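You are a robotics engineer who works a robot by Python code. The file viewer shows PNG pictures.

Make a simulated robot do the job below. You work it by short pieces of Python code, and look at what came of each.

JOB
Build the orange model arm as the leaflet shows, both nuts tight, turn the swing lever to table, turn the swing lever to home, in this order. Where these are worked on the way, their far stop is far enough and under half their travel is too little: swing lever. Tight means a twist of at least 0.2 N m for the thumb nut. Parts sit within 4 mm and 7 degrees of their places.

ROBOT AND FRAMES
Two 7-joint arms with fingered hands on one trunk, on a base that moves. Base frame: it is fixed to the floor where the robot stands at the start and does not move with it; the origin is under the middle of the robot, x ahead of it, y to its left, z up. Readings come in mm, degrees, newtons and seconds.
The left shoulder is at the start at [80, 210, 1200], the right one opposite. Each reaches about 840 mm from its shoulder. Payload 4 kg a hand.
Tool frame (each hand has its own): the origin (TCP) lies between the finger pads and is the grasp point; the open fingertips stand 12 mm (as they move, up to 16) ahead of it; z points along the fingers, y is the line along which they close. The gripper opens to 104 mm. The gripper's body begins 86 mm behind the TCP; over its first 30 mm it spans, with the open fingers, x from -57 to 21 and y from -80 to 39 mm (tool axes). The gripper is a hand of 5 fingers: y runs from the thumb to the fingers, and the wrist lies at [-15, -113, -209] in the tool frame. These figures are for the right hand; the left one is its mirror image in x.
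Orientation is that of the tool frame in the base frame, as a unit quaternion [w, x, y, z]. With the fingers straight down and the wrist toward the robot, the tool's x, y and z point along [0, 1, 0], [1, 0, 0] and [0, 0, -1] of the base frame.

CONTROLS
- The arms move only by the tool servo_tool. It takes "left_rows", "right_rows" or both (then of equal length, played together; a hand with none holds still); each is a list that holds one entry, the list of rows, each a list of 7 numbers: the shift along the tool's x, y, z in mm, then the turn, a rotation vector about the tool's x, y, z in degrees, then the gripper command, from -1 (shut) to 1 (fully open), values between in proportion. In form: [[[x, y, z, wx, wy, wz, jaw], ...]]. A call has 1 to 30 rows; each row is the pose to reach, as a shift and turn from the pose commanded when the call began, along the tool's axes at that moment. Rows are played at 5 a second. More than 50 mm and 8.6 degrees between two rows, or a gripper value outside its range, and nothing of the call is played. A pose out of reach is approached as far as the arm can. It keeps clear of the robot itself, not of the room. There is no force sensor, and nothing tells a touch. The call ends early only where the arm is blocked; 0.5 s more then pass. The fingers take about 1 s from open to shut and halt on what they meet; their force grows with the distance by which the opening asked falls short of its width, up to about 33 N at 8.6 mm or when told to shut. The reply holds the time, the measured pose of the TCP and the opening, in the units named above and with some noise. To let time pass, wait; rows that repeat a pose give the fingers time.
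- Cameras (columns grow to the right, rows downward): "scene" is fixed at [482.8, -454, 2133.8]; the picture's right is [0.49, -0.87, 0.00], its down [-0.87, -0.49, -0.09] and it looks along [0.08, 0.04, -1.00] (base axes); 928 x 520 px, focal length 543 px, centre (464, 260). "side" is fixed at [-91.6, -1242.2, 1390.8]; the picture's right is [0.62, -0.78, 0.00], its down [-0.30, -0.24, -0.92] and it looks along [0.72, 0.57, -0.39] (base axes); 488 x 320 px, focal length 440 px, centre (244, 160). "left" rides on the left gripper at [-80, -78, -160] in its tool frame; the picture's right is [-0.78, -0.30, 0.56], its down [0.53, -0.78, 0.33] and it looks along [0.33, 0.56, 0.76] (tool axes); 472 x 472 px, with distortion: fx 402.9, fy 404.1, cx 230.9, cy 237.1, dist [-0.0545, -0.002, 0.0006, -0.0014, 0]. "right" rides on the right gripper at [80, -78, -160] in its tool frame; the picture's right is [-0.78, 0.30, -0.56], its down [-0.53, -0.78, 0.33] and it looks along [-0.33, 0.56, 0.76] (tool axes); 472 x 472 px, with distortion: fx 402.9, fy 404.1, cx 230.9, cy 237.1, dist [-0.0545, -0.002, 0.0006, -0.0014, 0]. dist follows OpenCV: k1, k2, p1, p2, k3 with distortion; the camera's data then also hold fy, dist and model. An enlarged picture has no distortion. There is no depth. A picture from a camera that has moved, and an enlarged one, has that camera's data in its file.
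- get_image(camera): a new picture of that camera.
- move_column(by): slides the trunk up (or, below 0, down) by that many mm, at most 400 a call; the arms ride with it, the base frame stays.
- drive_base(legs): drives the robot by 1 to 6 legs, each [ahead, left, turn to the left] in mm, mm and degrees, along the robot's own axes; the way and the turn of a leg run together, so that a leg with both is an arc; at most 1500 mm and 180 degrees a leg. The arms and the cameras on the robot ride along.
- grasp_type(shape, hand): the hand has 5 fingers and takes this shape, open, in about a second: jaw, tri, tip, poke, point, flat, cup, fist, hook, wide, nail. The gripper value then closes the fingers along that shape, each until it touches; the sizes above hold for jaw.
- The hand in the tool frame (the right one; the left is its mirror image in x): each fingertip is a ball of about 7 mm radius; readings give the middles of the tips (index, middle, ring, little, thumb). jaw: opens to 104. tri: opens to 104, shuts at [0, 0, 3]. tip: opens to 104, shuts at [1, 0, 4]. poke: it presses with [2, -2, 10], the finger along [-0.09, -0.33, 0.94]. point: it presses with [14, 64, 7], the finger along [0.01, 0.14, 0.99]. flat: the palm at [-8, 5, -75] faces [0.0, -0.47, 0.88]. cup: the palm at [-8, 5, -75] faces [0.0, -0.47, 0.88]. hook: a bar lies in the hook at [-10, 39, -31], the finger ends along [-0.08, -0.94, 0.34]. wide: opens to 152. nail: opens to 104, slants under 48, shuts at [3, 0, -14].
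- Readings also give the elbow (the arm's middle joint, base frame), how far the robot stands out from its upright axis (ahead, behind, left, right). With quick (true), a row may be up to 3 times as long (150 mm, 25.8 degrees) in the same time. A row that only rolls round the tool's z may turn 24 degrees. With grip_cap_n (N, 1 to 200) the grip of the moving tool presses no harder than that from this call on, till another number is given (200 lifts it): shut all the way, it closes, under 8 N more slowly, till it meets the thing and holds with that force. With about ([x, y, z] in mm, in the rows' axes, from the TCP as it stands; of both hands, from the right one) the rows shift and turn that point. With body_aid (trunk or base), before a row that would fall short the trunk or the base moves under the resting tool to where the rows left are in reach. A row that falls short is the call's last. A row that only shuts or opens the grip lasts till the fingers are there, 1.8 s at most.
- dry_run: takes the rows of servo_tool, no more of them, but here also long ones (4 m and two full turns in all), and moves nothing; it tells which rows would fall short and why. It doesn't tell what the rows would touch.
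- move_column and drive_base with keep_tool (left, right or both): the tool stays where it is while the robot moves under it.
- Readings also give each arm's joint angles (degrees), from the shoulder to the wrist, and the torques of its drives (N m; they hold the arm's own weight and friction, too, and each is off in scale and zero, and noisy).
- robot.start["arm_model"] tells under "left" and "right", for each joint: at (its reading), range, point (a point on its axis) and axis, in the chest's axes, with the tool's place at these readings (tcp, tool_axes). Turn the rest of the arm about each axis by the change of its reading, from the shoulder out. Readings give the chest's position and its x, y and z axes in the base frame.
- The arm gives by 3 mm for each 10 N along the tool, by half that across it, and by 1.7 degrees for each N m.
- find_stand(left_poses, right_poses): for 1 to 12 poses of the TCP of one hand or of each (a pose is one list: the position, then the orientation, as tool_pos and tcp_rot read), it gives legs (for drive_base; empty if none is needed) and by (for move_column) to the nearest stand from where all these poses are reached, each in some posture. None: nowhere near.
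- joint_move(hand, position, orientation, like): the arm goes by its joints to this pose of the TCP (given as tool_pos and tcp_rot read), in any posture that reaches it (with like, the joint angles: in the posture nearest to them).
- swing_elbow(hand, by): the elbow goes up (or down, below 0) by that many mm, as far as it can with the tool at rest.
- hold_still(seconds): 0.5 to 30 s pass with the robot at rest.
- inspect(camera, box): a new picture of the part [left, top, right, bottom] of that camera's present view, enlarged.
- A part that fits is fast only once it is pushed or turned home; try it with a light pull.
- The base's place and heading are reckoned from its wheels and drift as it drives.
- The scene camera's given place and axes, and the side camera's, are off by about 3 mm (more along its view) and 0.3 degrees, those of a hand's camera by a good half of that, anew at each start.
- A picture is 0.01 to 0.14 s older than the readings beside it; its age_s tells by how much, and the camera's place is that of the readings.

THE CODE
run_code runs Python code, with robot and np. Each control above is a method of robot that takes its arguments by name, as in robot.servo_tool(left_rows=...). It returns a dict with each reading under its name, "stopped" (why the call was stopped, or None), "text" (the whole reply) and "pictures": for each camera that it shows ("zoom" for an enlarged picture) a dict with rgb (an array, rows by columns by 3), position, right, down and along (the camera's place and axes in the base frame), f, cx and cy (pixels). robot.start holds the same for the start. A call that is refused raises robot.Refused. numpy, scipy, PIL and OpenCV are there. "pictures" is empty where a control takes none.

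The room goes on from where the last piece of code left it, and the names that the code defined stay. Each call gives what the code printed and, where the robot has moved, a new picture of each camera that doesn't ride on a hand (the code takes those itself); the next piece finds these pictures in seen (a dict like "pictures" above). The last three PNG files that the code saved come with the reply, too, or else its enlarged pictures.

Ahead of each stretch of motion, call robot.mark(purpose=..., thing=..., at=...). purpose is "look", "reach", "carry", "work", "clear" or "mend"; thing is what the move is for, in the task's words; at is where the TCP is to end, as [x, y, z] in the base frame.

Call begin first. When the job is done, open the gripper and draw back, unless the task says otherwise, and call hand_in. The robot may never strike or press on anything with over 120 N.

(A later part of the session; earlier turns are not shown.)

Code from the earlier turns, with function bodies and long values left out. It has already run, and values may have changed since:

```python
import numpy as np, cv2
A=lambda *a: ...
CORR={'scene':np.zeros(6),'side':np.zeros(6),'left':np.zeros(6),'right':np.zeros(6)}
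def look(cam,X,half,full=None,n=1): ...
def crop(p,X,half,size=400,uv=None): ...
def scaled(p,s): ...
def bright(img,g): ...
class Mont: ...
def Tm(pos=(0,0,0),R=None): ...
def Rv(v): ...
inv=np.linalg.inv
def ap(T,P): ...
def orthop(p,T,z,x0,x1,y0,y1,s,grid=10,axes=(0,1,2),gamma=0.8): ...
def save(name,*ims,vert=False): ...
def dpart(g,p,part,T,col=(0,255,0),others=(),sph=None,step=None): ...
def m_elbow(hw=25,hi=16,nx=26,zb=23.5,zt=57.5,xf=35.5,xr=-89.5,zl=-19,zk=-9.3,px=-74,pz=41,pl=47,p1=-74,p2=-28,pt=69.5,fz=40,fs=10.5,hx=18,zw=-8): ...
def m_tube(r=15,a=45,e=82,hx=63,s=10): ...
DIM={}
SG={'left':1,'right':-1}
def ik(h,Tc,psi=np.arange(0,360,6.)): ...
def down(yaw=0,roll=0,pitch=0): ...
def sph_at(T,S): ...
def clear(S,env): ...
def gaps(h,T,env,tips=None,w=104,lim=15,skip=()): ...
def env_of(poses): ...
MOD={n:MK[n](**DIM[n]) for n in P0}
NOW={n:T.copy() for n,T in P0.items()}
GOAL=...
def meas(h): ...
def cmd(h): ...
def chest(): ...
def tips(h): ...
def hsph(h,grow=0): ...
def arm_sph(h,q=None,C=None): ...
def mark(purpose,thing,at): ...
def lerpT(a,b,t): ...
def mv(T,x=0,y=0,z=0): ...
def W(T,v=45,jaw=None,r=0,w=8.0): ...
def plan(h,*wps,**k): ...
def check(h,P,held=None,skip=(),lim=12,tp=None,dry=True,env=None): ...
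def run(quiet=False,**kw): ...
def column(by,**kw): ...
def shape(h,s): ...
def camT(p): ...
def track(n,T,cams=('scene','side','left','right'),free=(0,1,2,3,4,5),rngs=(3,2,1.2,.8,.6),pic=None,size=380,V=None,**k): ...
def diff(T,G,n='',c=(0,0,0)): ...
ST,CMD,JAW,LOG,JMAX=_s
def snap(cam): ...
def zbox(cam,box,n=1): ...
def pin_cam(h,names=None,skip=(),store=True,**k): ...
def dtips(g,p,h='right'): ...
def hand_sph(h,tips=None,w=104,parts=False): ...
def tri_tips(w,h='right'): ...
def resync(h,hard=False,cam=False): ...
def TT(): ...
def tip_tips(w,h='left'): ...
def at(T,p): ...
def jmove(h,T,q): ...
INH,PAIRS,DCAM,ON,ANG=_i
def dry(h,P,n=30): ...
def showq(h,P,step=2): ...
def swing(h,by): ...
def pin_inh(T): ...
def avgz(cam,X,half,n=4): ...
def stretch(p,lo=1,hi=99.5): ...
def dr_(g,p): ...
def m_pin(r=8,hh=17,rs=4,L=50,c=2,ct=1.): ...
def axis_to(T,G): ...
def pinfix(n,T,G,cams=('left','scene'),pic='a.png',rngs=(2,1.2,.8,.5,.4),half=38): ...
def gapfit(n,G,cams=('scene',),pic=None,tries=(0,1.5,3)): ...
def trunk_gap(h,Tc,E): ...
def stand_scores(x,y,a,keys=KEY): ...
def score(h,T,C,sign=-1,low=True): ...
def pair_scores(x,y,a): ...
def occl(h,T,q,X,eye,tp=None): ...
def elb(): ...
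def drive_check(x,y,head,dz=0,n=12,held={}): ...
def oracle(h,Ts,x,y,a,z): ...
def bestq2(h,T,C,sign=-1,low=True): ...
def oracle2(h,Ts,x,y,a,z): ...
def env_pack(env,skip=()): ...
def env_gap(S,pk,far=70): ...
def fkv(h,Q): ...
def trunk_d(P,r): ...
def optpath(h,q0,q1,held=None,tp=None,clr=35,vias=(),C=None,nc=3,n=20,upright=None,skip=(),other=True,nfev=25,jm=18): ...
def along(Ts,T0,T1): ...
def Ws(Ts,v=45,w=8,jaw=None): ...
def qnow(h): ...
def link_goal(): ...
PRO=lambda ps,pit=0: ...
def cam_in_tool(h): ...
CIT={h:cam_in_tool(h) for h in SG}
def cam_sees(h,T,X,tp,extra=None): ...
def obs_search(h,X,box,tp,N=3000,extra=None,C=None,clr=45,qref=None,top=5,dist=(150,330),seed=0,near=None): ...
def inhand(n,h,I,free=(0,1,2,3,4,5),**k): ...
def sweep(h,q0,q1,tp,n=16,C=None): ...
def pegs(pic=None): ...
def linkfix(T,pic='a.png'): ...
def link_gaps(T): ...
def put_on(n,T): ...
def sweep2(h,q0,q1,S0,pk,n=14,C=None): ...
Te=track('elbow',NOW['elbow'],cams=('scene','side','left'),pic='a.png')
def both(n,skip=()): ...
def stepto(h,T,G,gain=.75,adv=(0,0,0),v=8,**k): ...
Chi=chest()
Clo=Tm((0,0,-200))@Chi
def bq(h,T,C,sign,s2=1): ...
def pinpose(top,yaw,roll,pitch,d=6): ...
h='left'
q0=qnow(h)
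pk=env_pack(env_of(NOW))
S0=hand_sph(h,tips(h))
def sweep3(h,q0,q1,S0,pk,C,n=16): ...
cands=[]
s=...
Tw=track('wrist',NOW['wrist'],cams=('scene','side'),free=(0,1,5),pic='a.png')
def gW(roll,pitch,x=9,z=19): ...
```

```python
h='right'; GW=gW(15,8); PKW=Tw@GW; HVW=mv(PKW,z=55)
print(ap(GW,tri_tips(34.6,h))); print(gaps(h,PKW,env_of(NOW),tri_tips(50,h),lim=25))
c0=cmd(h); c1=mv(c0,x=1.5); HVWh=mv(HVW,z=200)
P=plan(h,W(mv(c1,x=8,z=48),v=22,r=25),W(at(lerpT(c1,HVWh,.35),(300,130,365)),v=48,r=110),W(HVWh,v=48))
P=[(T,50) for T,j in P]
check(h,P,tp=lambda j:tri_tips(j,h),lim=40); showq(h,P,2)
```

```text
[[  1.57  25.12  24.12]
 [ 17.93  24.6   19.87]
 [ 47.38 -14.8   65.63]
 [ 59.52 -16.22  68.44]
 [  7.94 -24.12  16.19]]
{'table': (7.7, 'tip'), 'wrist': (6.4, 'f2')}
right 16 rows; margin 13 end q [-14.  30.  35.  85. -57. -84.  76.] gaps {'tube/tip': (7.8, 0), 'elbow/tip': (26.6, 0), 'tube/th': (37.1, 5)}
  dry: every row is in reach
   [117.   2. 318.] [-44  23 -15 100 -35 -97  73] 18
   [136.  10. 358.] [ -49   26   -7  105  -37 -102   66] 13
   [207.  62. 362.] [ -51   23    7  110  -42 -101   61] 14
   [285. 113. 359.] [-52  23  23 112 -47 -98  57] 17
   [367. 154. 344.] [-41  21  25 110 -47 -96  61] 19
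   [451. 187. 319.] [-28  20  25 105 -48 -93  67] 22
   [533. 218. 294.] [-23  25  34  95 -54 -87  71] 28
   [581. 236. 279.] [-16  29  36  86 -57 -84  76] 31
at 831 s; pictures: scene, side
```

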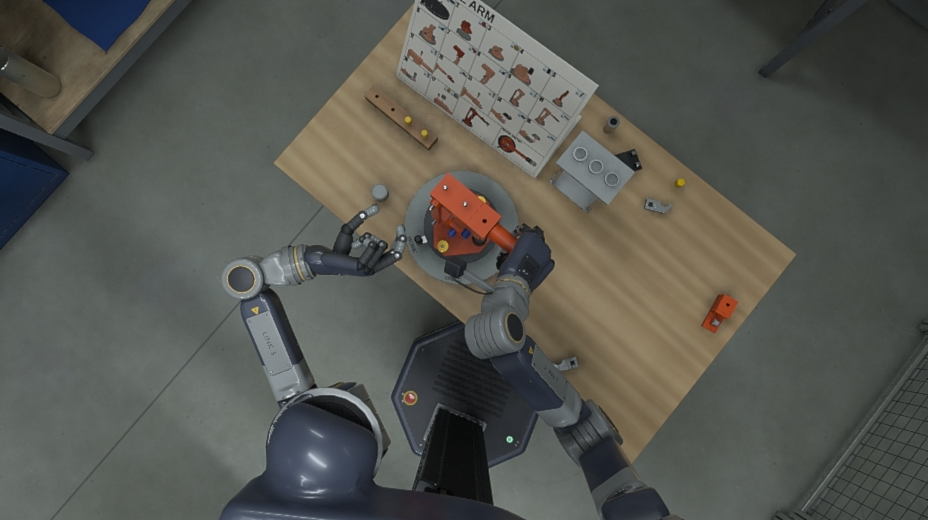

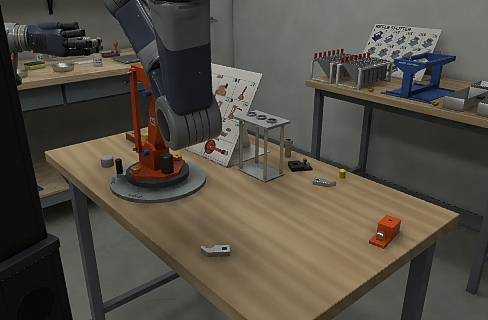

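```python
GW=gW(15,8,x=10,z=20); PKW=Tw@GW; HVW=mv(PKW,z=55); HVWh=mv(HVW,z=200)
mark('clear','forearm tube',mv(c1,x=8,z=48))
run(right=[(lerpT(c0,c1,.5),38),(c1,50),(c1,50)])
P=plan(h,W(mv(c1,x=8,z=48),v=22,r=25),W(at(lerpT(c1,HVWh,.35),(300,130,365)),v=48,r=110),W(HVWh,v=48))
run(True,right=P[:3])
mark('reach','wrist',PKW)
run(right=P[3:]); resync(h)
NOW['elbow']=Te; pin_cam('left',store=False,skip=('tube',))
Te2=track('elbow',Te,cams=('scene','side')); diff(Te2,Te)
T2=track('tube',NOW['tube'],cams=('scene','side','left'),pic='a.png'); diff(T2,Te2@Tm((81,0,40.9)),c=(-63,0,0))
```

```text
right t 833.0 at [118.14   1.39 312.22] off [ 0.56 -0.25  0.35] [ 0.04  0.25 -0.09] w 49.3 q [-41.  22. -20. 100. -33. -97.  75.]
right t 837.8 at [587.67 236.39 276.84] off [ 1.   -1.18 -1.64] [-0.15  0.03  0.14] w 49.4 q [  2.  26.  11.  87. -48. -91.  81.]
left sees ['elbow', 'link', 'blue1', 'A2', 'jawR'] n 891 med 0.18 in 0.73 delta [ 0.41  0.28  0.8  -0.21 -0.29  0.27] sd [0.38 0.66 0.13 0.13 0.13 0.11]
  used [ 0.24  0.4   0.74  0.03 -0.07  0.07] hand shift [0.2  0.15 0.5 ]
elbow ['scene', 'side'] fit: n [570, 662] med 0.17 in 0.74 moved [ 0.57 -0.24  0.29 -0.07  0.68  0.03] sd [0.08 0.05 0.05 0.08 0.07 0.06] 
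 off [ 0.26 -0.26 -0.05] turn [-0.07  0.68  0.03]
tube ['scene', 'side', 'left'] fit: n [418, 210, 202] med 0.17 in 0.76 moved [-0.83 -0.44 -1.82 -0.07  1.56 -0.25] sd [0.09 0.07 0.07 0.47 0.09 0.08] 
 off [-1.56  0.03  0.16] turn [ 0.    0.88 -0.28]
at 838 s; pictures: scene, side, a.png
```

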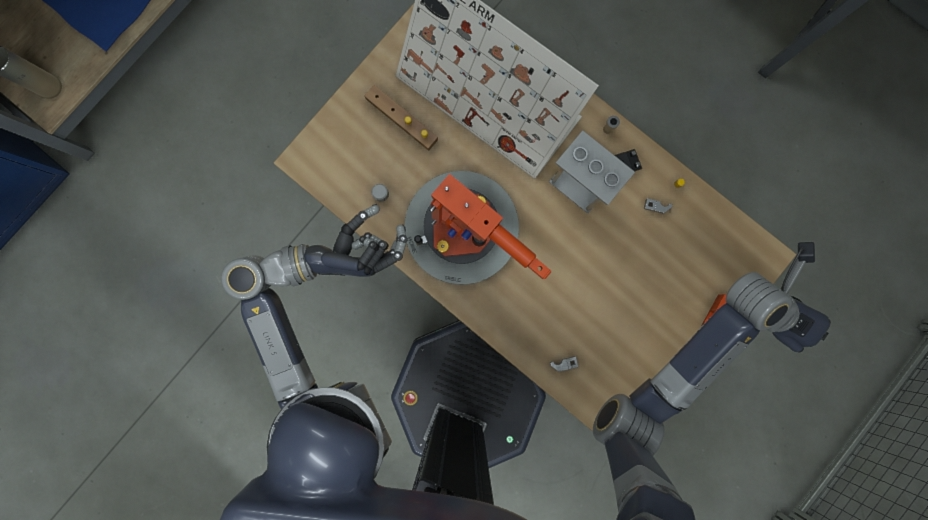

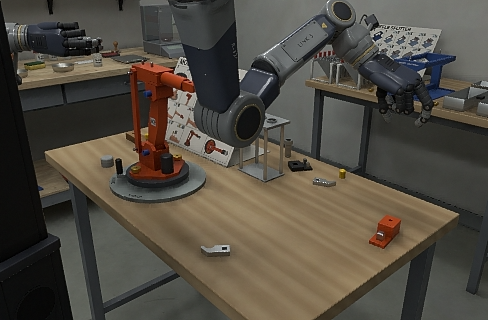

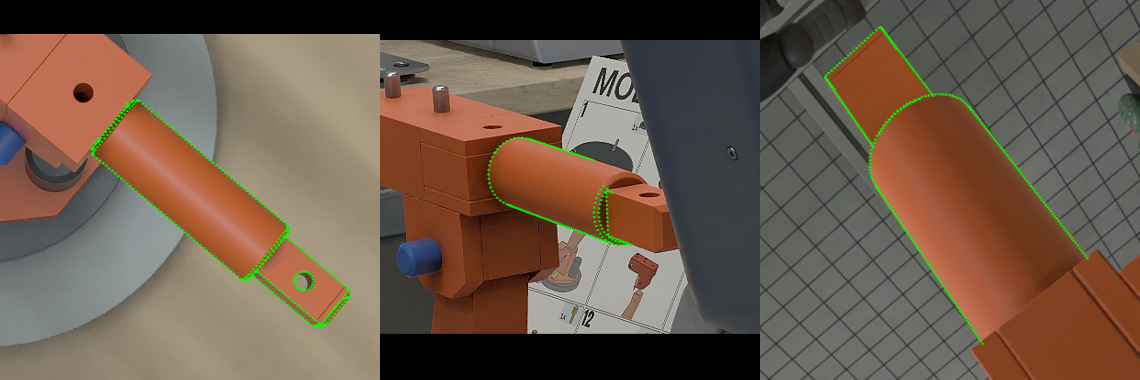

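```python
NOW['elbow']=Te2; ON['elbow']=inv(TT())@Te2; put_on('tube',T2)
X=ap(Te2,(18,0,57.9)); p=avgz('scene',X,14,8)
g1=orthop(p,Te2,57.9,4,40,-14,14,20,grid=2,gamma=.55)
X=ap(T2,(63,0,9.8)); p=avgz('scene',X,14,8)
g2=orthop(p,T2,9.8,42,86,-14,14,20,grid=2,gamma=.7)
save('a.png',g1,g2)
print(inv(Te2)@np.r_[snap('scene')['position'],1])
```

```text
[  77.78 -139.31 1013.      1.  ]
at 838 s; pictures: a.png
```

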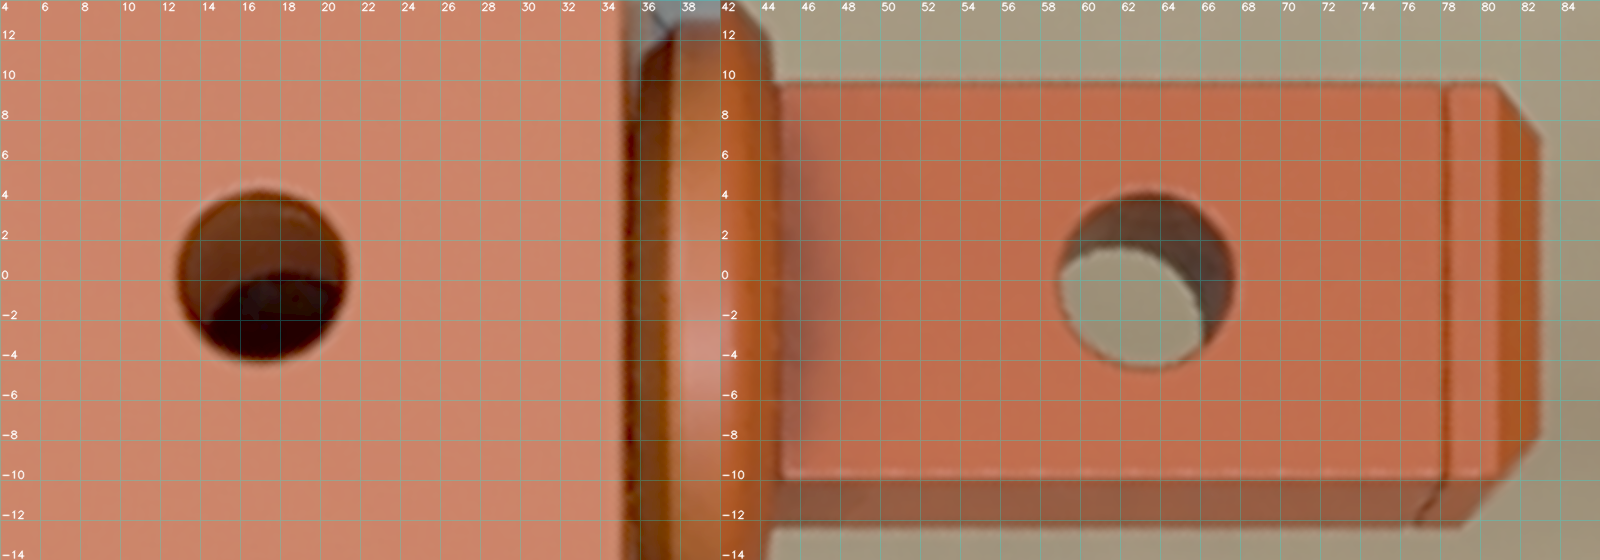

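```python
DIM['elbow']['hx']=17.1; DIM['elbow']['fz']=40.9; MOD['elbow']=m_elbow(**DIM['elbow'])
DIM['tube'].update(hx=63.3,a=45.,e=82.9,s=9.9); MOD['tube']=m_tube(**DIM['tube'])
h='left'; q0=qnow(h); pk=env_pack(env_of(NOW))
TH=Tm((-228,84,330),down(15)); Q,m,E=ik(h,inv(chest())@TH,np.arange(0,360,3.)); qt=Q[((Q-A(31,45,-7,73,21,-84,-23))**2).sum(1).argmin()]
for w in (104,):
    s=sweep3(h,q0,qt,hand_sph(h,tip_tips(w,h)),pk,chest()); print(qt.round(),'dev',round(s['dev']),'sink',round(s['sink']),s['g'].round().astype(int))
# after the column goes down
Sx=np.vstack([sph_at(TH,hand_sph(h,tip_tips(104,h))),arm_sph(h,qt),hsph('right'),arm_sph('right')])
for dz in (0,-50,-100,-150,-200): print(dz,{k:round(float(v.min())) for k,v in clear(sph_at(Tm((0,0,dz)),Sx),env_of(NOW)).items() if v.min()<60})
```

```text
[ 32.  45.  -8.  73.  22. -83. -22.] dev 133 sink 9 [66 72 79 91 83 54 50 52 48 46 54 52 50 71 76 81]
0 {}
-50 {'elbow': 57}
-100 {'elbow': 57, 'link': 48}
-150 {'elbow': 57, 'link': 47}
-200 {'wrist': 28, 'elbow': 57, 'link': 47}
at 838 s; pictures: none, as the robot has not moved
```

```python
PKY=Tm((-204.6,110.3,46),down(15))
mark('reach','yellow pin',PKY)
shape('left','tip')
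jmove('left',TH,qt)
print(ST['chest position'])
```

```text
left tip 102.8 [[0.3, 57.7, 3.0], [9.1, -4.4, -45.4], [25.2, -7.2, -56.3], [37.2, -8.5, -62.6], [0.3, -59.1, 1.9]]
joint move None [ 31.  45.  -6.  73.  21. -84. -24.] t 843.2
  off [-0.09 -0.58 -0.97] [ 0.01  0.2  -0.12]
[222.1, -610.6, 1458.7]
at 843 s; pictures: scene, side
```

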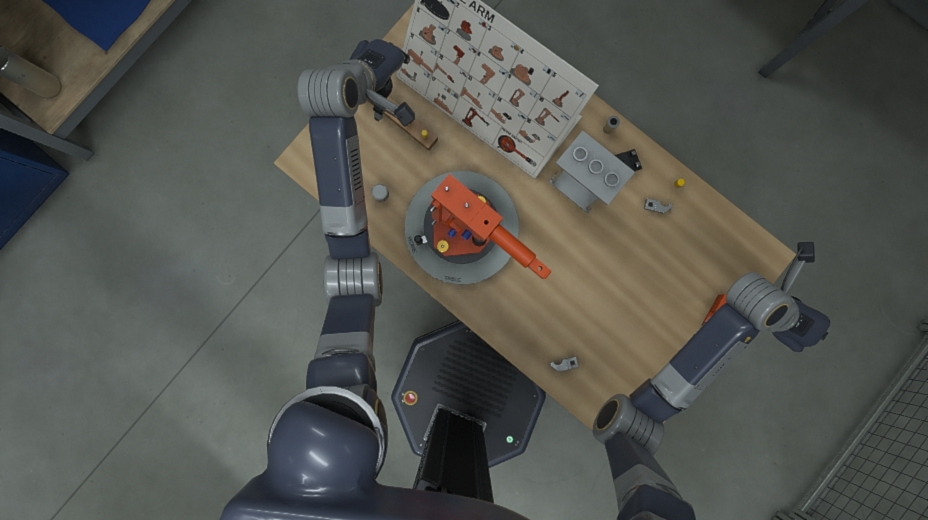

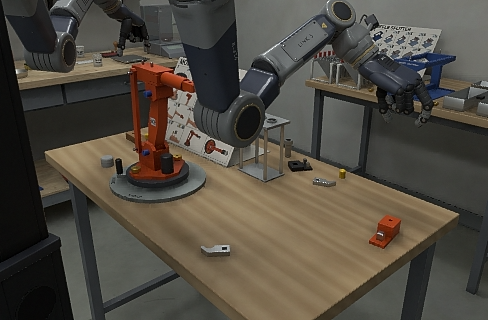

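```python
C17=Tm((0,0,-170))@chest()
print(bq('left',PKY,C17,-1),bq('right',PKW,C17,-1))
column(-170); resync('left',hard=True); resync('right',hard=True); DCAM.clear()
HVY=mv(PKY,z=30); HVW=mv(PKW,z=42)
PL=plan('left',W(mv(HVY,z=20),v=35,r=15,jaw=34),W(HVY,v=15,jaw=32)); PR=plan('right',W(HVW,v=20,jaw=50))
check('left',PL,tp=lambda j:tip_tips(j,'left'),lim=40); check('right',PR,tp=lambda j:tri_tips(j,'right'),lim=30)
```

```text
(np.float64(53.71590471251964), array([ 40.79,  41.19, -35.03,  61.72,  31.18, -60.67, -14.58])) (np.float64(58.343692524885), array([-35.55,  47.68,  88.66,  75.68, -87.22, -49.48,  78.95]))
column None [222.5, -610.2, 1290.6]
left 6 rows; margin 33 end q [ 27.  39.  -9.  65.  20. -69. -22.] gaps {'elbow/cam': (39.5, 3), 'link/arm': (36.7, 3), 'yel1/tip': (38.4, 5), 'yel2/tip': (21.6, 5)}
  dry: every row is in reach
right 4 rows; margin 26 end q [  0.  23.  14.  81. -49. -85.  87.] gaps {'wrist/tip': (16.2, 3)}
  dry: every row is in reach
at 846 s; pictures: scene, side
```

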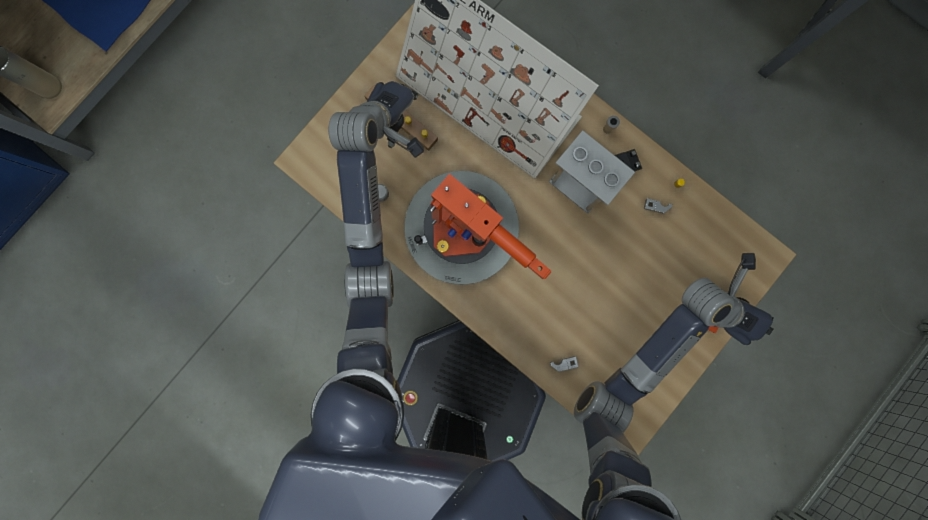

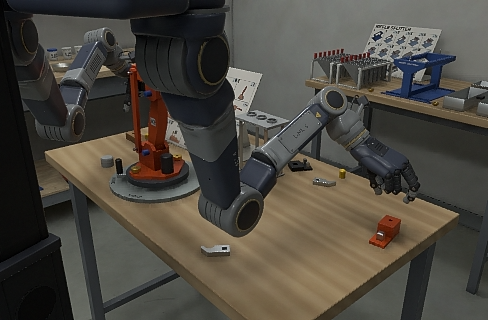

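```python
run(right=PR,left=PL); resync('left'); resync('right')
Ty=track('yel2',NOW['yel2'],cams=('left',),free=(0,1),pic='a.png'); diff(Ty,NOW['yel2'])
Tw2=track('wrist',NOW['wrist'],cams=('right',),free=(0,1,5),pic='b.png'); diff(Tw2,NOW['wrist'])
save('c.png',snap('left')['rgb'],snap('right')['rgb'])
print(tips('left'),tips('right'))
```

```text
left t 847.9 at [-204.71  110.31   75.64] off [-0.11  0.01 -0.36] [-0.21  0.07  0.36] w 31.6 q [ 27.  39.  -9.  66.  19. -69. -22.]
right t 847.9 at [587.68 237.29  62.44] off [ 1.01 -0.28 -3.04] [ 0.09  0.1  -0.07] w 49.4 q [  2.  22.  11.  82. -48. -85.  88.]
yel2 ['left'] fit: n [87] med 0.06 in 1.00 moved [-0.57  1.05] sd [0.13 0.1 ] 
 off [-0.57  1.05  0.  ] turn [0. 0. 0.]
wrist ['right'] fit: n [260] med 0.11 in 0.90 moved [ 1.23 -0.13 -0.23] sd [0.14 0.08 0.28] 
 off [ 1.32 -0.11  0.  ] turn [ 0.    0.   -0.23]
[[  0.   23.2   3.7]
 [  9.3  -3.5 -47.1]
 [ 24.3  -7.4 -55.4]
 [ 35.5  -7.6 -61.6]
 [  0.6 -23.6   3.8]] [[  9.1  32.    3.4]
 [ -8.4  33.1   4.4]
 [-25.2  -6.3 -54.7]
 [-37.2  -7.7 -61.5]
 [  0.1 -33.1   2.7]]
at 848 s; pictures: scene, side, a.png, b.png, c.png
```

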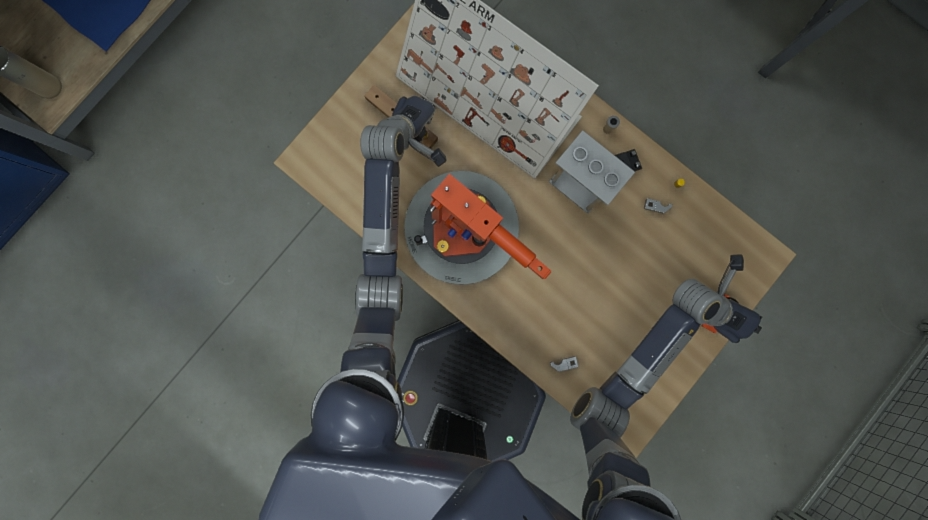

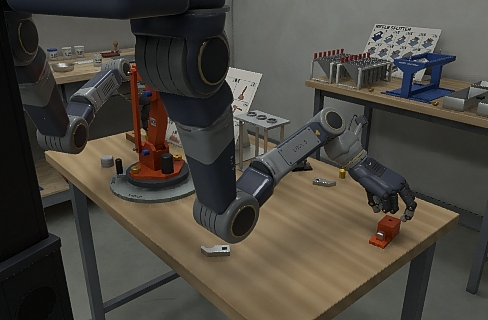

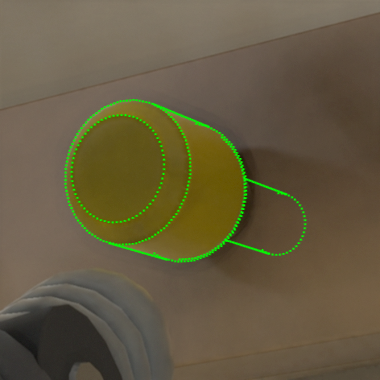

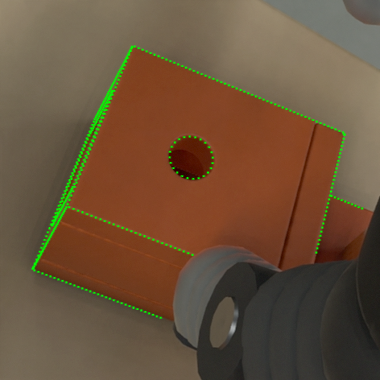

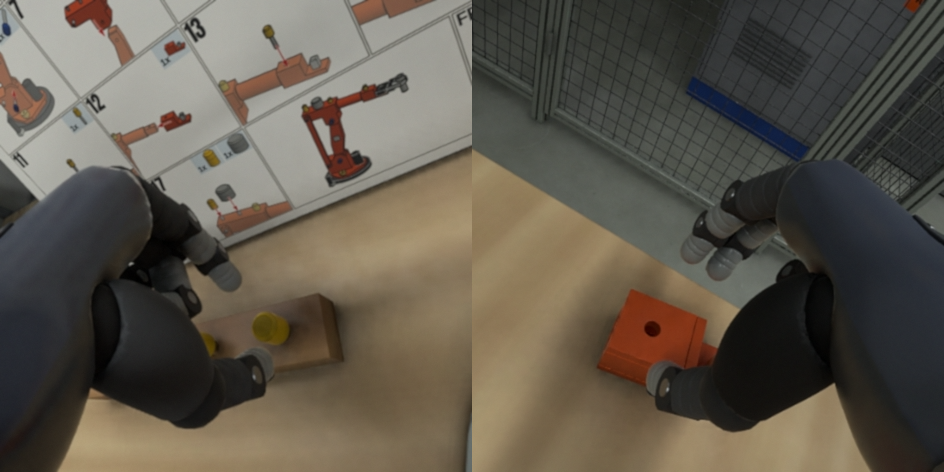

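```python
a=zbox('left',[260,30,440,210]); b=zbox('left',[170,120,310,260]); c=zbox('left',[190,0,350,160]); d=zbox('left',[330,0,472,142])
save('a.png',*[bright(scaled(x,1.6)['rgb'],.8) for x in (a,b)]); save('b.png',*[bright(scaled(x,1.6)['rgb'],.8) for x in (c,d)])
```

```text
at 848 s; pictures: a.png, b.png
```

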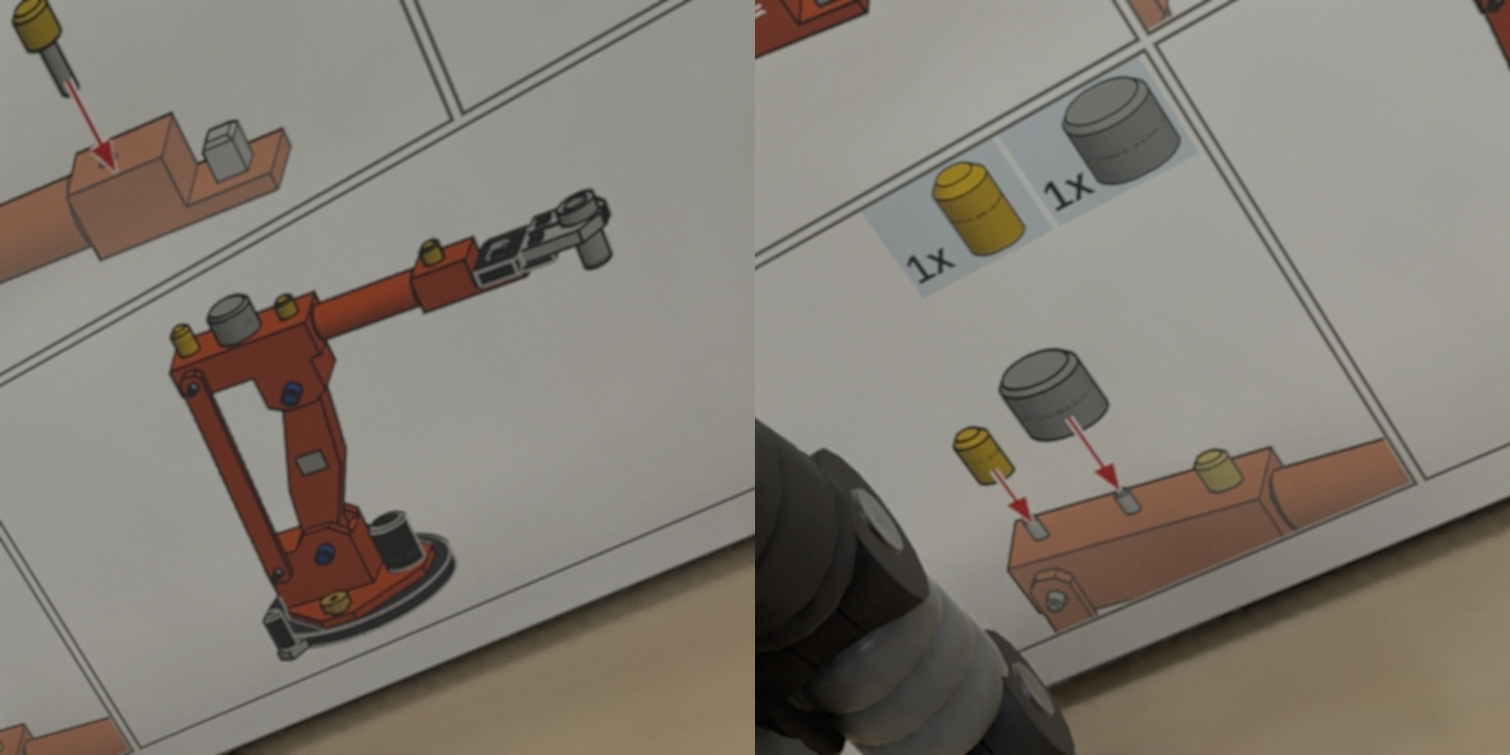

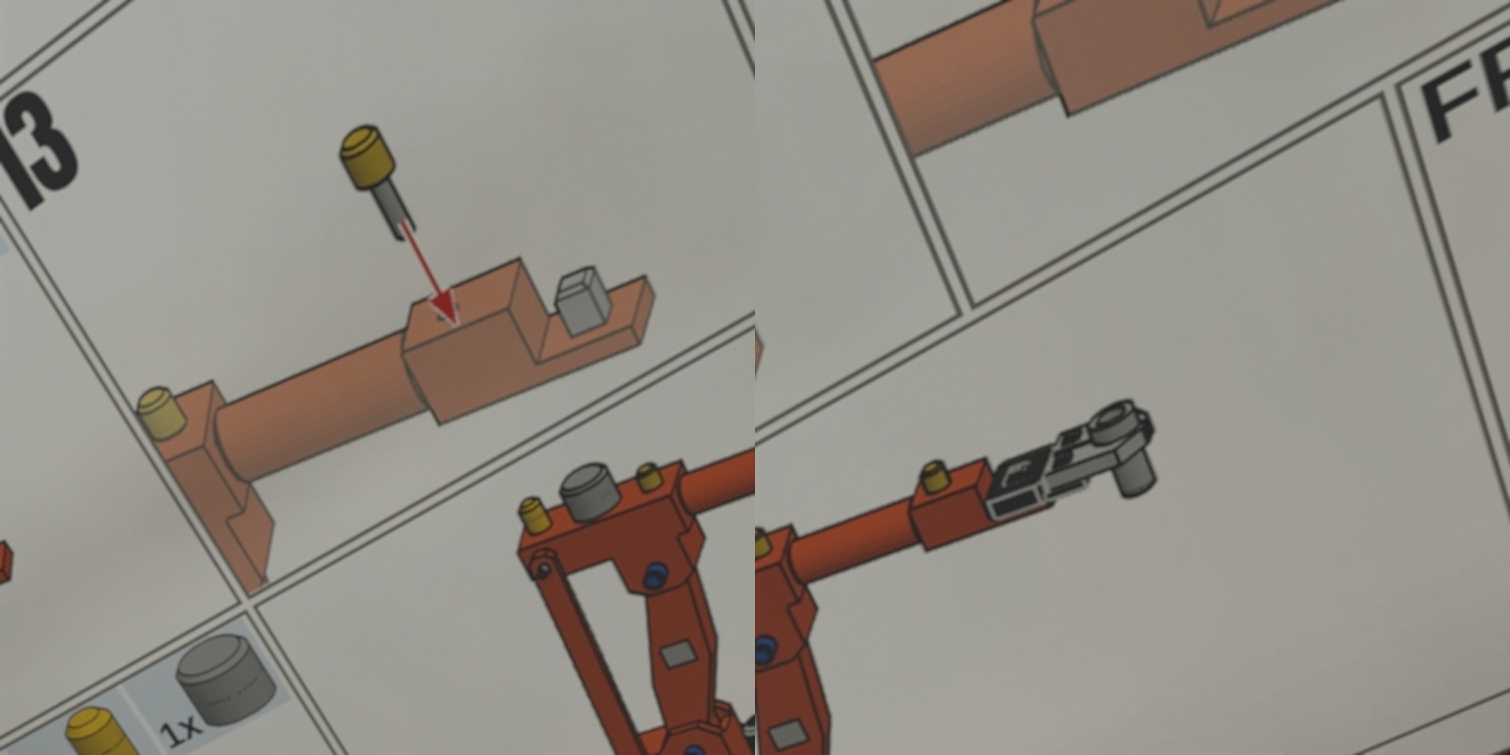

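```python
PKY2=Tm((Ty[0,3],Ty[1,3],46.5),down(15)); PKW2=Tw2@GW
def rel(h,G,k=.7):
    """command that brings the measured hand to G"""
    return lerpT(G,G@inv(meas(h))@cmd(h),k)
PL=plan('left',W(rel('left',PKY2),v=12)); PR=plan('right',W(rel('right',PKW2,.5),v=12))
run(right=PR,left=PL); resync('left'); resync('right')
Ty=track('yel2',Ty,cams=('left',),free=(0,1)); print(ap(inv(Ty)@meas('left'),tips('left'))[[0,4]])
Tw2=track('wrist',Tw2,cams=('right',),free=(0,1,5)); print(ap(inv(Tw2)@meas('right'),tips('right')))
c=ap(Tw2,(15,0,25)); ps=[crop(look('left',Ty[:3,3],40),Ty[:3,3],35,420)]+[crop(look(k,c,55),c,50,420) for k in('side','right','scene')]
Mont(ps,4,'a.png',lambda g,p,i:dtips(g,p,'left' if i==0 else 'right'),.7)
```

```text
left t 849.3 at [-204.75  112.06   46.44] off [ 0.46  0.75 -0.15] [-0.02 -0.35 -0.16] w 32.3 q [ 27.  38.  -8.  62.  20. -65. -25.]
right t 849.3 at [586.17 239.28  24.95] off [-1.55  1.76  0.84] [0.13 0.02 0.12] w 49.4 q [  2.  21.  11.  76. -48. -80.  93.]
yel2 ['left'] fit: n [88] med 0.08 in 0.94 moved [ 0.45 -1.19] sd [0.15 0.12] 
[[ -5.86  24.39  -6.08]
 [  5.45 -21.03  -6.43]]
wrist ['right'] fit: n [255] med 0.11 in 0.85 moved [-0.96  0.21  0.01] sd [0.13 0.08 0.28] 
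[[  0.62  32.09  28.38]
 [ 17.29  33.36  23.01]
 [ 47.44 -13.83  69.82]
 [ 60.74 -16.14  73.01]
 [  7.28 -32.46  17.93]]
at 849 s; pictures: scene, side, a.png
```

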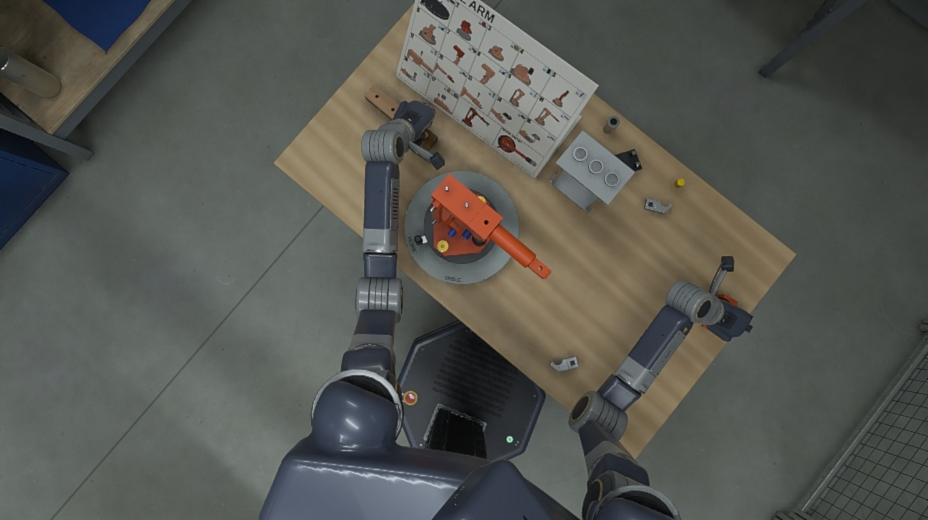

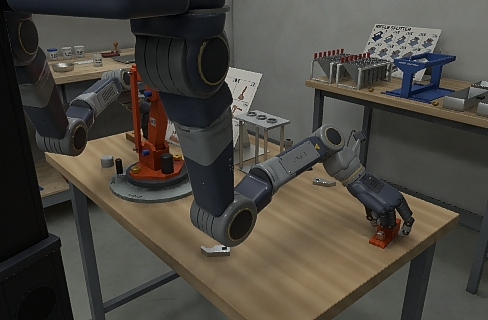

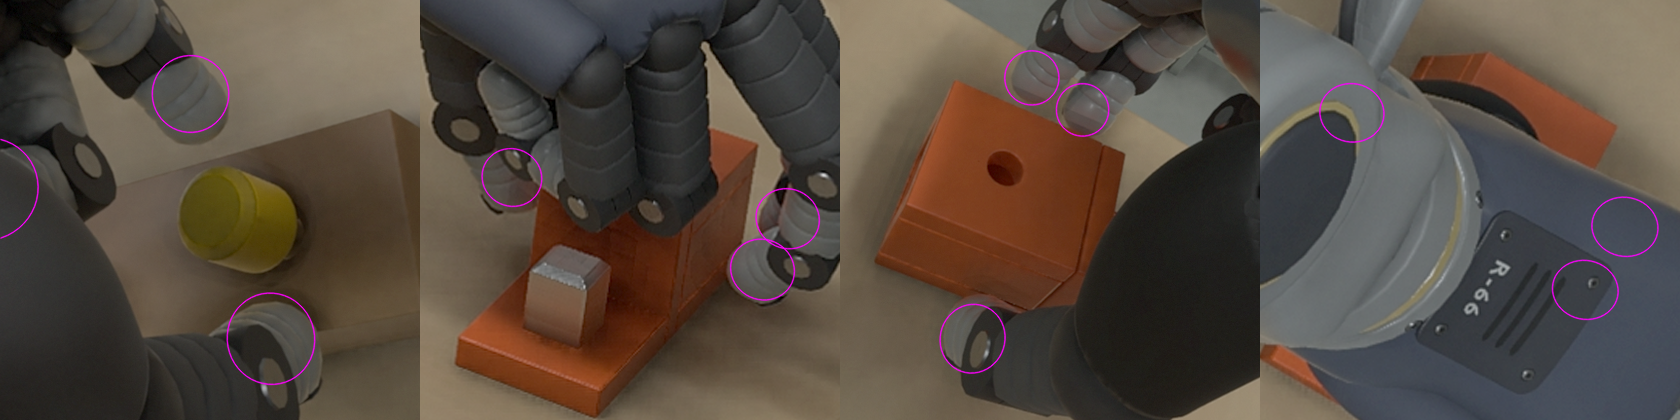

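```python
TL1=cmd('left')@Tm((0,-1.2,0))
run(left=[(TL1,24),(TL1,0)],grip_cap_n=12)
TR1=mv(cmd('right'),z=-2)
run(right=[(TR1,43),(TR1,0)],grip_cap_n=22)
Ty2=track('yel2',Ty,cams=('left',),free=(0,1,3,4),pic='a.png'); diff(Ty2,Ty); print(ap(inv(Ty2)@meas('left'),tips('left'))[[0,4]])
Tw3=track('wrist',Tw2,cams=('right','side'),pic='b.png'); diff(Tw3,Tw2); print(ap(inv(Tw3)@meas('right'),tips('right')))
```

```text
left t 851.1 at [-203.92  112.51   48.84] off [0.72 2.08 2.31] [ 0.14 -0.21 -0.08] w 11.1 q [ 27.  37.  -8.  62.  20. -65. -25.]
right t 852.4 at [587.1  238.64  24.95] off [0.01 0.5  2.26] [0.05 0.11 0.1 ] w 32.9 q [  2.  21.  11.  76. -48. -80.  93.]
yel2 ['left'] fit: n [58] med 0.07 in 0.95 moved [1.51 0.62 1.52 1.05] sd [0.41 0.39 1.5  1.41] 
 off [ 1.9   0.07 -0.01] turn [1.52 1.05 0.  ]
[[ -3.37  14.62  -4.93]
 [  2.58 -11.37  -1.95]]
wrist ['right', 'side'] fit: n [249, 312] med 0.17 in 0.75 moved [ 0.46  0.67  0.29  0.47 -0.85 -1.83] sd [0.09 0.07 0.14 0.24 0.29 0.16] 
 off [1.49 0.92 0.44] turn [ 0.47 -0.85 -1.83]
[[  0.77  21.76  26.13]
 [ 19.05  22.76  22.61]
 [ 49.07 -12.27  71.59]
 [ 62.4  -14.32  76.01]
 [  9.97 -22.29  19.6 ]]
at 852 s; pictures: scene, side, a.png, b.png
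```

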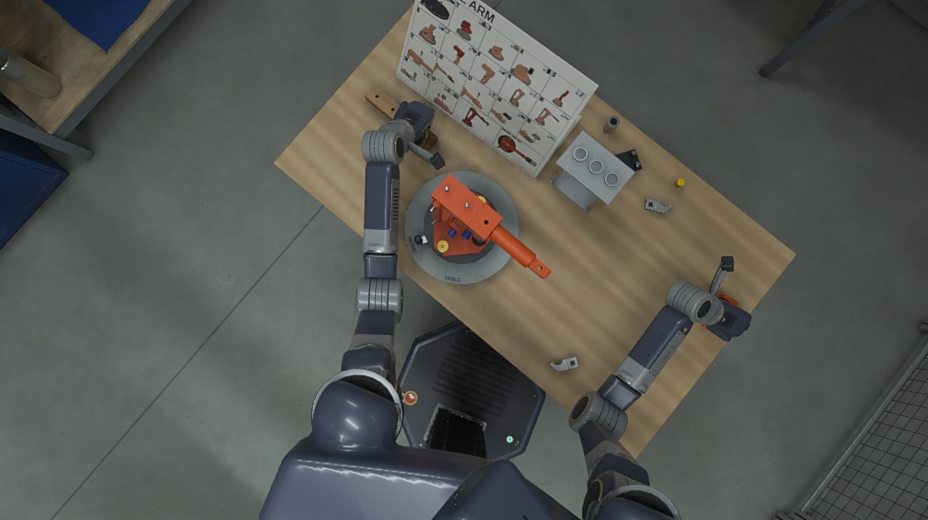

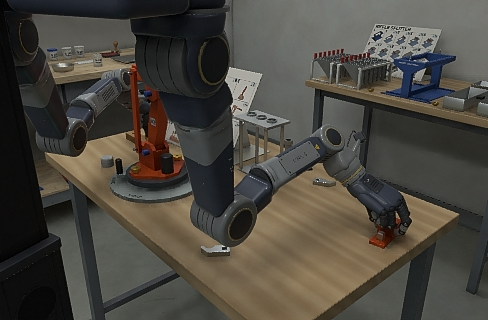

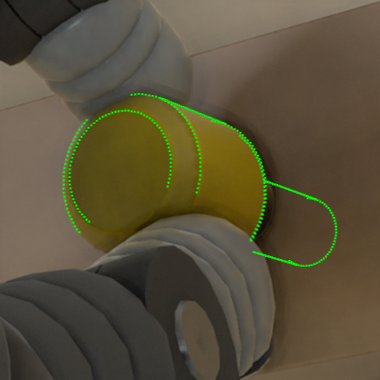

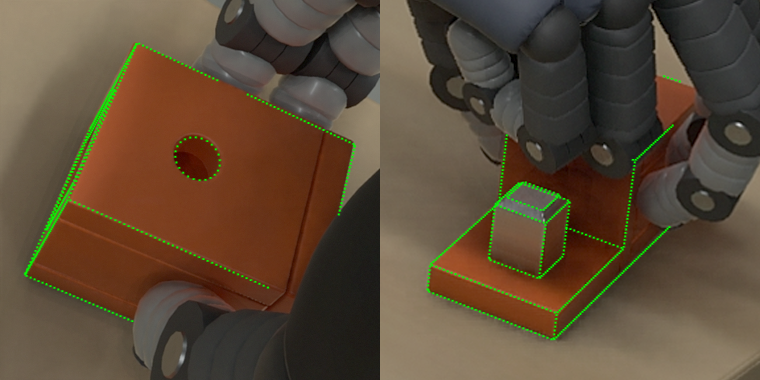

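```python
r=robot.get_image(camera='left'); print([k for k in r])
for i in range(4):
    p=snap('left'); print(p['position'].round(2), snap('right')['position'].round(2))
print((meas('left')@CIT['left'])[:3,3],(meas('right')@CIT['right'])[:3,3])
Ty3=track('yel2',Ty,cams=('left',),free=(0,1,2)); diff(Ty3,Ty); print(ap(inv(Ty3)@meas('left'),tips('left'))[[0,4]]); print(tips('left'))
p=avgz('left',Ty[:3,3]-A(0,0,8),28,4)
Mont([stretch(crop(p,Ty[:3,3]-A(0,0,8),26,600))],1,'a.png',lambda g,p:(dtips(g,p,'left'),dpart(g,p,MOD['yel2'],Ty3)),.8)
```

```text
['stopped', 'text', 'taken', 'pictures']
[-105.2    57.36  206.93] [483.87 260.81 187.25]
[-105.2    57.36  206.93] [483.87 260.81 187.25]
[-105.2    57.36  206.93] [483.87 260.81 187.25]
[-105.2    57.36  206.93] [483.87 260.81 187.25]
[-106.64   57.66  210.28] [483.12 259.43 187.62]
yel2 ['left'] fit: n [57] med 0.09 in 0.89 moved [ 1.61  0.38 -0.24] sd [1.33 0.84 2.34] 
 off [ 1.61  0.38 -0.24] turn [0. 0. 0.]
[[ -3.17  14.43  -4.25]
 [  2.83 -11.62  -2.07]]
[[ -0.9  12.6   4.4]
 [  8.   -3.7 -57. ]
 [ 24.   -3.7 -64.6]
 [ 37.   -5.9 -70.4]
 [ -0.1 -14.1   2. ]]
at 852 s; pictures: a.png
```

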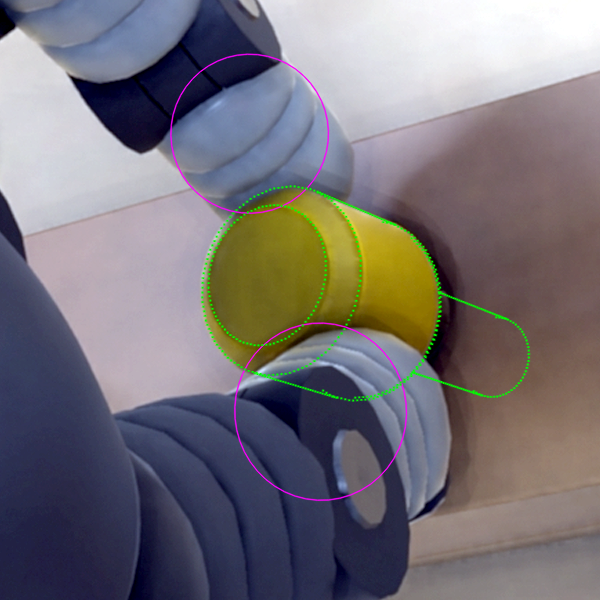

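```python
def citn(h):
    T=CIT[h].copy(); Rn=T[:3,:3]@Rv(CORR[h][3:]).T; T[:3,3]=A(-80*SG[h],-78,-160)+Rn@CORR[h][:3]; return T
def handp(h): return camT(snap(h))@inv(citn(h))
print(citn('left')[:3,3],CIT['left'][:3,3],citn('right')[:3,3],CIT['right'][:3,3])
INH['yel2']=inv(handp('left'))@Ty3; INH['wrist']=inv(handp('right'))@Tw3
print(INH['yel2'].round(2))
GOAL['yel2']=NOW['elbow']@Tm((17.1,0,57.9+16))
mark('carry','yellow pin',GOAL['yel2'])
column(170); resync('left',hard=True); resync('right',hard=True); DCAM.clear()
NOW['yel2']=handp('left')@INH['yel2']; NOW['wrist']=handp('right')@INH['wrist']
Ty4=track('yel2',NOW['yel2'],cams=('left','side','scene'),free=(0,1,2,3,4),pic='a.png'); diff(Ty4,NOW['yel2']); print(Ty4[:3,2])
Tw4=track('wrist',NOW['wrist'],cams=('right','side','scene'),pic='b.png'); diff(Tw4,NOW['wrist'])
```

```text
[ -81.3   -76.95 -159.2 ] [ -81.32  -77.43 -161.17] [  78.89  -77.37 -158.75] [  78.35  -78.07 -159.61]
[[-0.97 -0.26 -0.01  1.4 ]
 [-0.26  0.97  0.01 -0.56]
 [ 0.01  0.01 -1.   -1.78]
 [ 0.    0.    0.    1.  ]]
column None [221.0, -609.6, 1459.1]
yel2 ['left', 'side', 'scene'] fit: n [84, 18, 45] med 0.10 in 0.88 moved [ 0.32 -0.44  1.06  0.33  1.3 ] sd [0.17 0.15 0.24 0.41 0.37] 
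 off [ 0.8  -0.56  1.05] turn [ 0.33  1.3  -0.  ]
[0.02 0.   1.  ]
wrist ['right', 'side', 'scene'] fit: n [222, 340, 4] med 0.19 in 0.73 moved [-0.92  0.17 -0.54  0.89  0.62 -0.29] sd [0.1  0.09 0.11 0.22 0.3  0.18] 
 off [-0.98  0.44 -0.13] turn [ 0.89  0.62 -0.29]
at 855 s; pictures: scene, side, a.png, b.png
```

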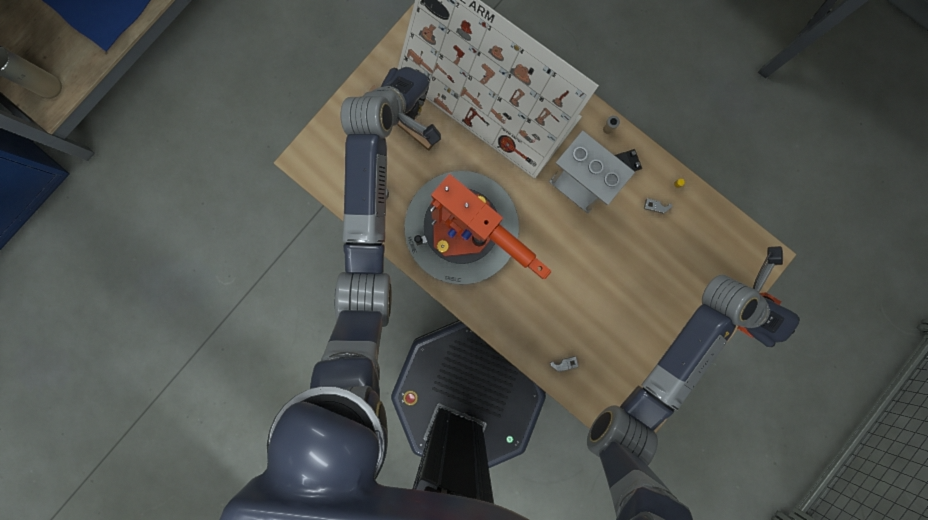

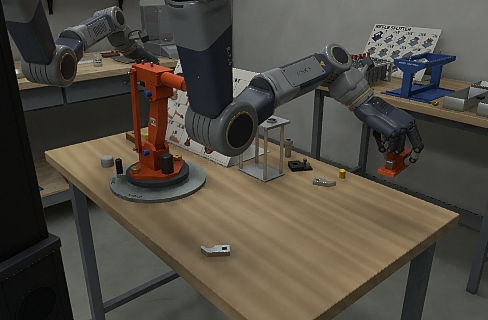

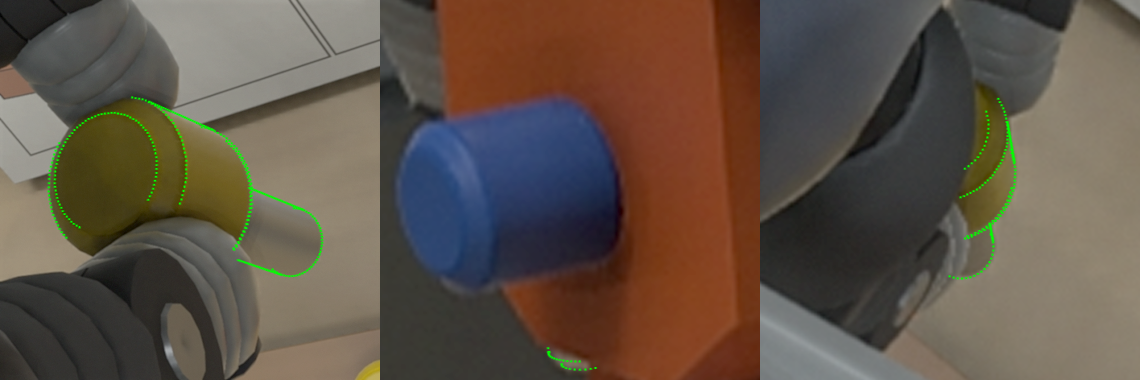

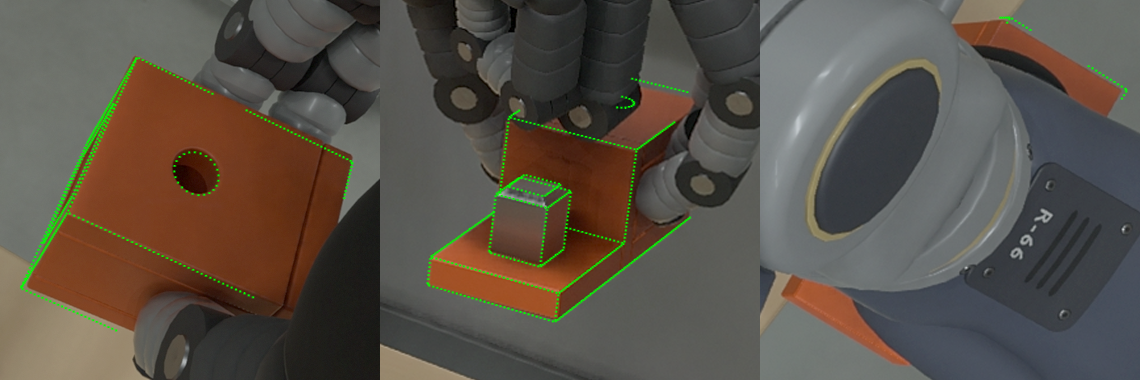

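```python
Tw4=track('wrist',Tw4,cams=('right','side','scene'),rngs=(5,4,3,2,1.2,.8,.6),pic='b.png'); diff(Tw4,NOW['wrist'])
Tw5=track('wrist',Tw4,cams=('right',),rngs=(4,3,2,1.2,.8,.6),pic='a.png'); diff(Tw5,NOW['wrist'])
print(tips('right'),ap(inv(Tw4)@handp('right'),tips('right')))
```

```text
wrist ['right', 'side', 'scene'] fit: n [205, 340, 7] med 0.18 in 0.74 moved [-0.01 -0.01 -0.02 -0.06 -0.02  0.03] sd [0.1  0.09 0.11 0.22 0.3  0.17] 
 off [-1.    0.41 -0.18] turn [ 0.83  0.6  -0.26]
wrist ['right'] fit: n [239] med 0.07 in 0.93 moved [ 0.28  0.28  1.75 -2.63 -1.72 -0.45] sd [0.41 0.07 0.6  0.28 0.35 0.25] 
 off [-0.01 -0.09  0.38] turn [-1.8  -1.13 -0.72]
[[  8.   20.5   4.4]
 [ -9.1  21.4   3.8]
 [-24.5  -3.9 -66. ]
 [-37.4  -6.2 -71.8]
 [ -0.1 -23.9   3. ]] [[  1.71  22.26  26.12]
 [ 18.45  23.71  22.77]
 [ 50.26  -9.59  83.01]
 [ 64.19 -12.13  85.23]
 [ 10.16 -21.63  19.74]]
at 855 s; pictures: b.png, a.png
```

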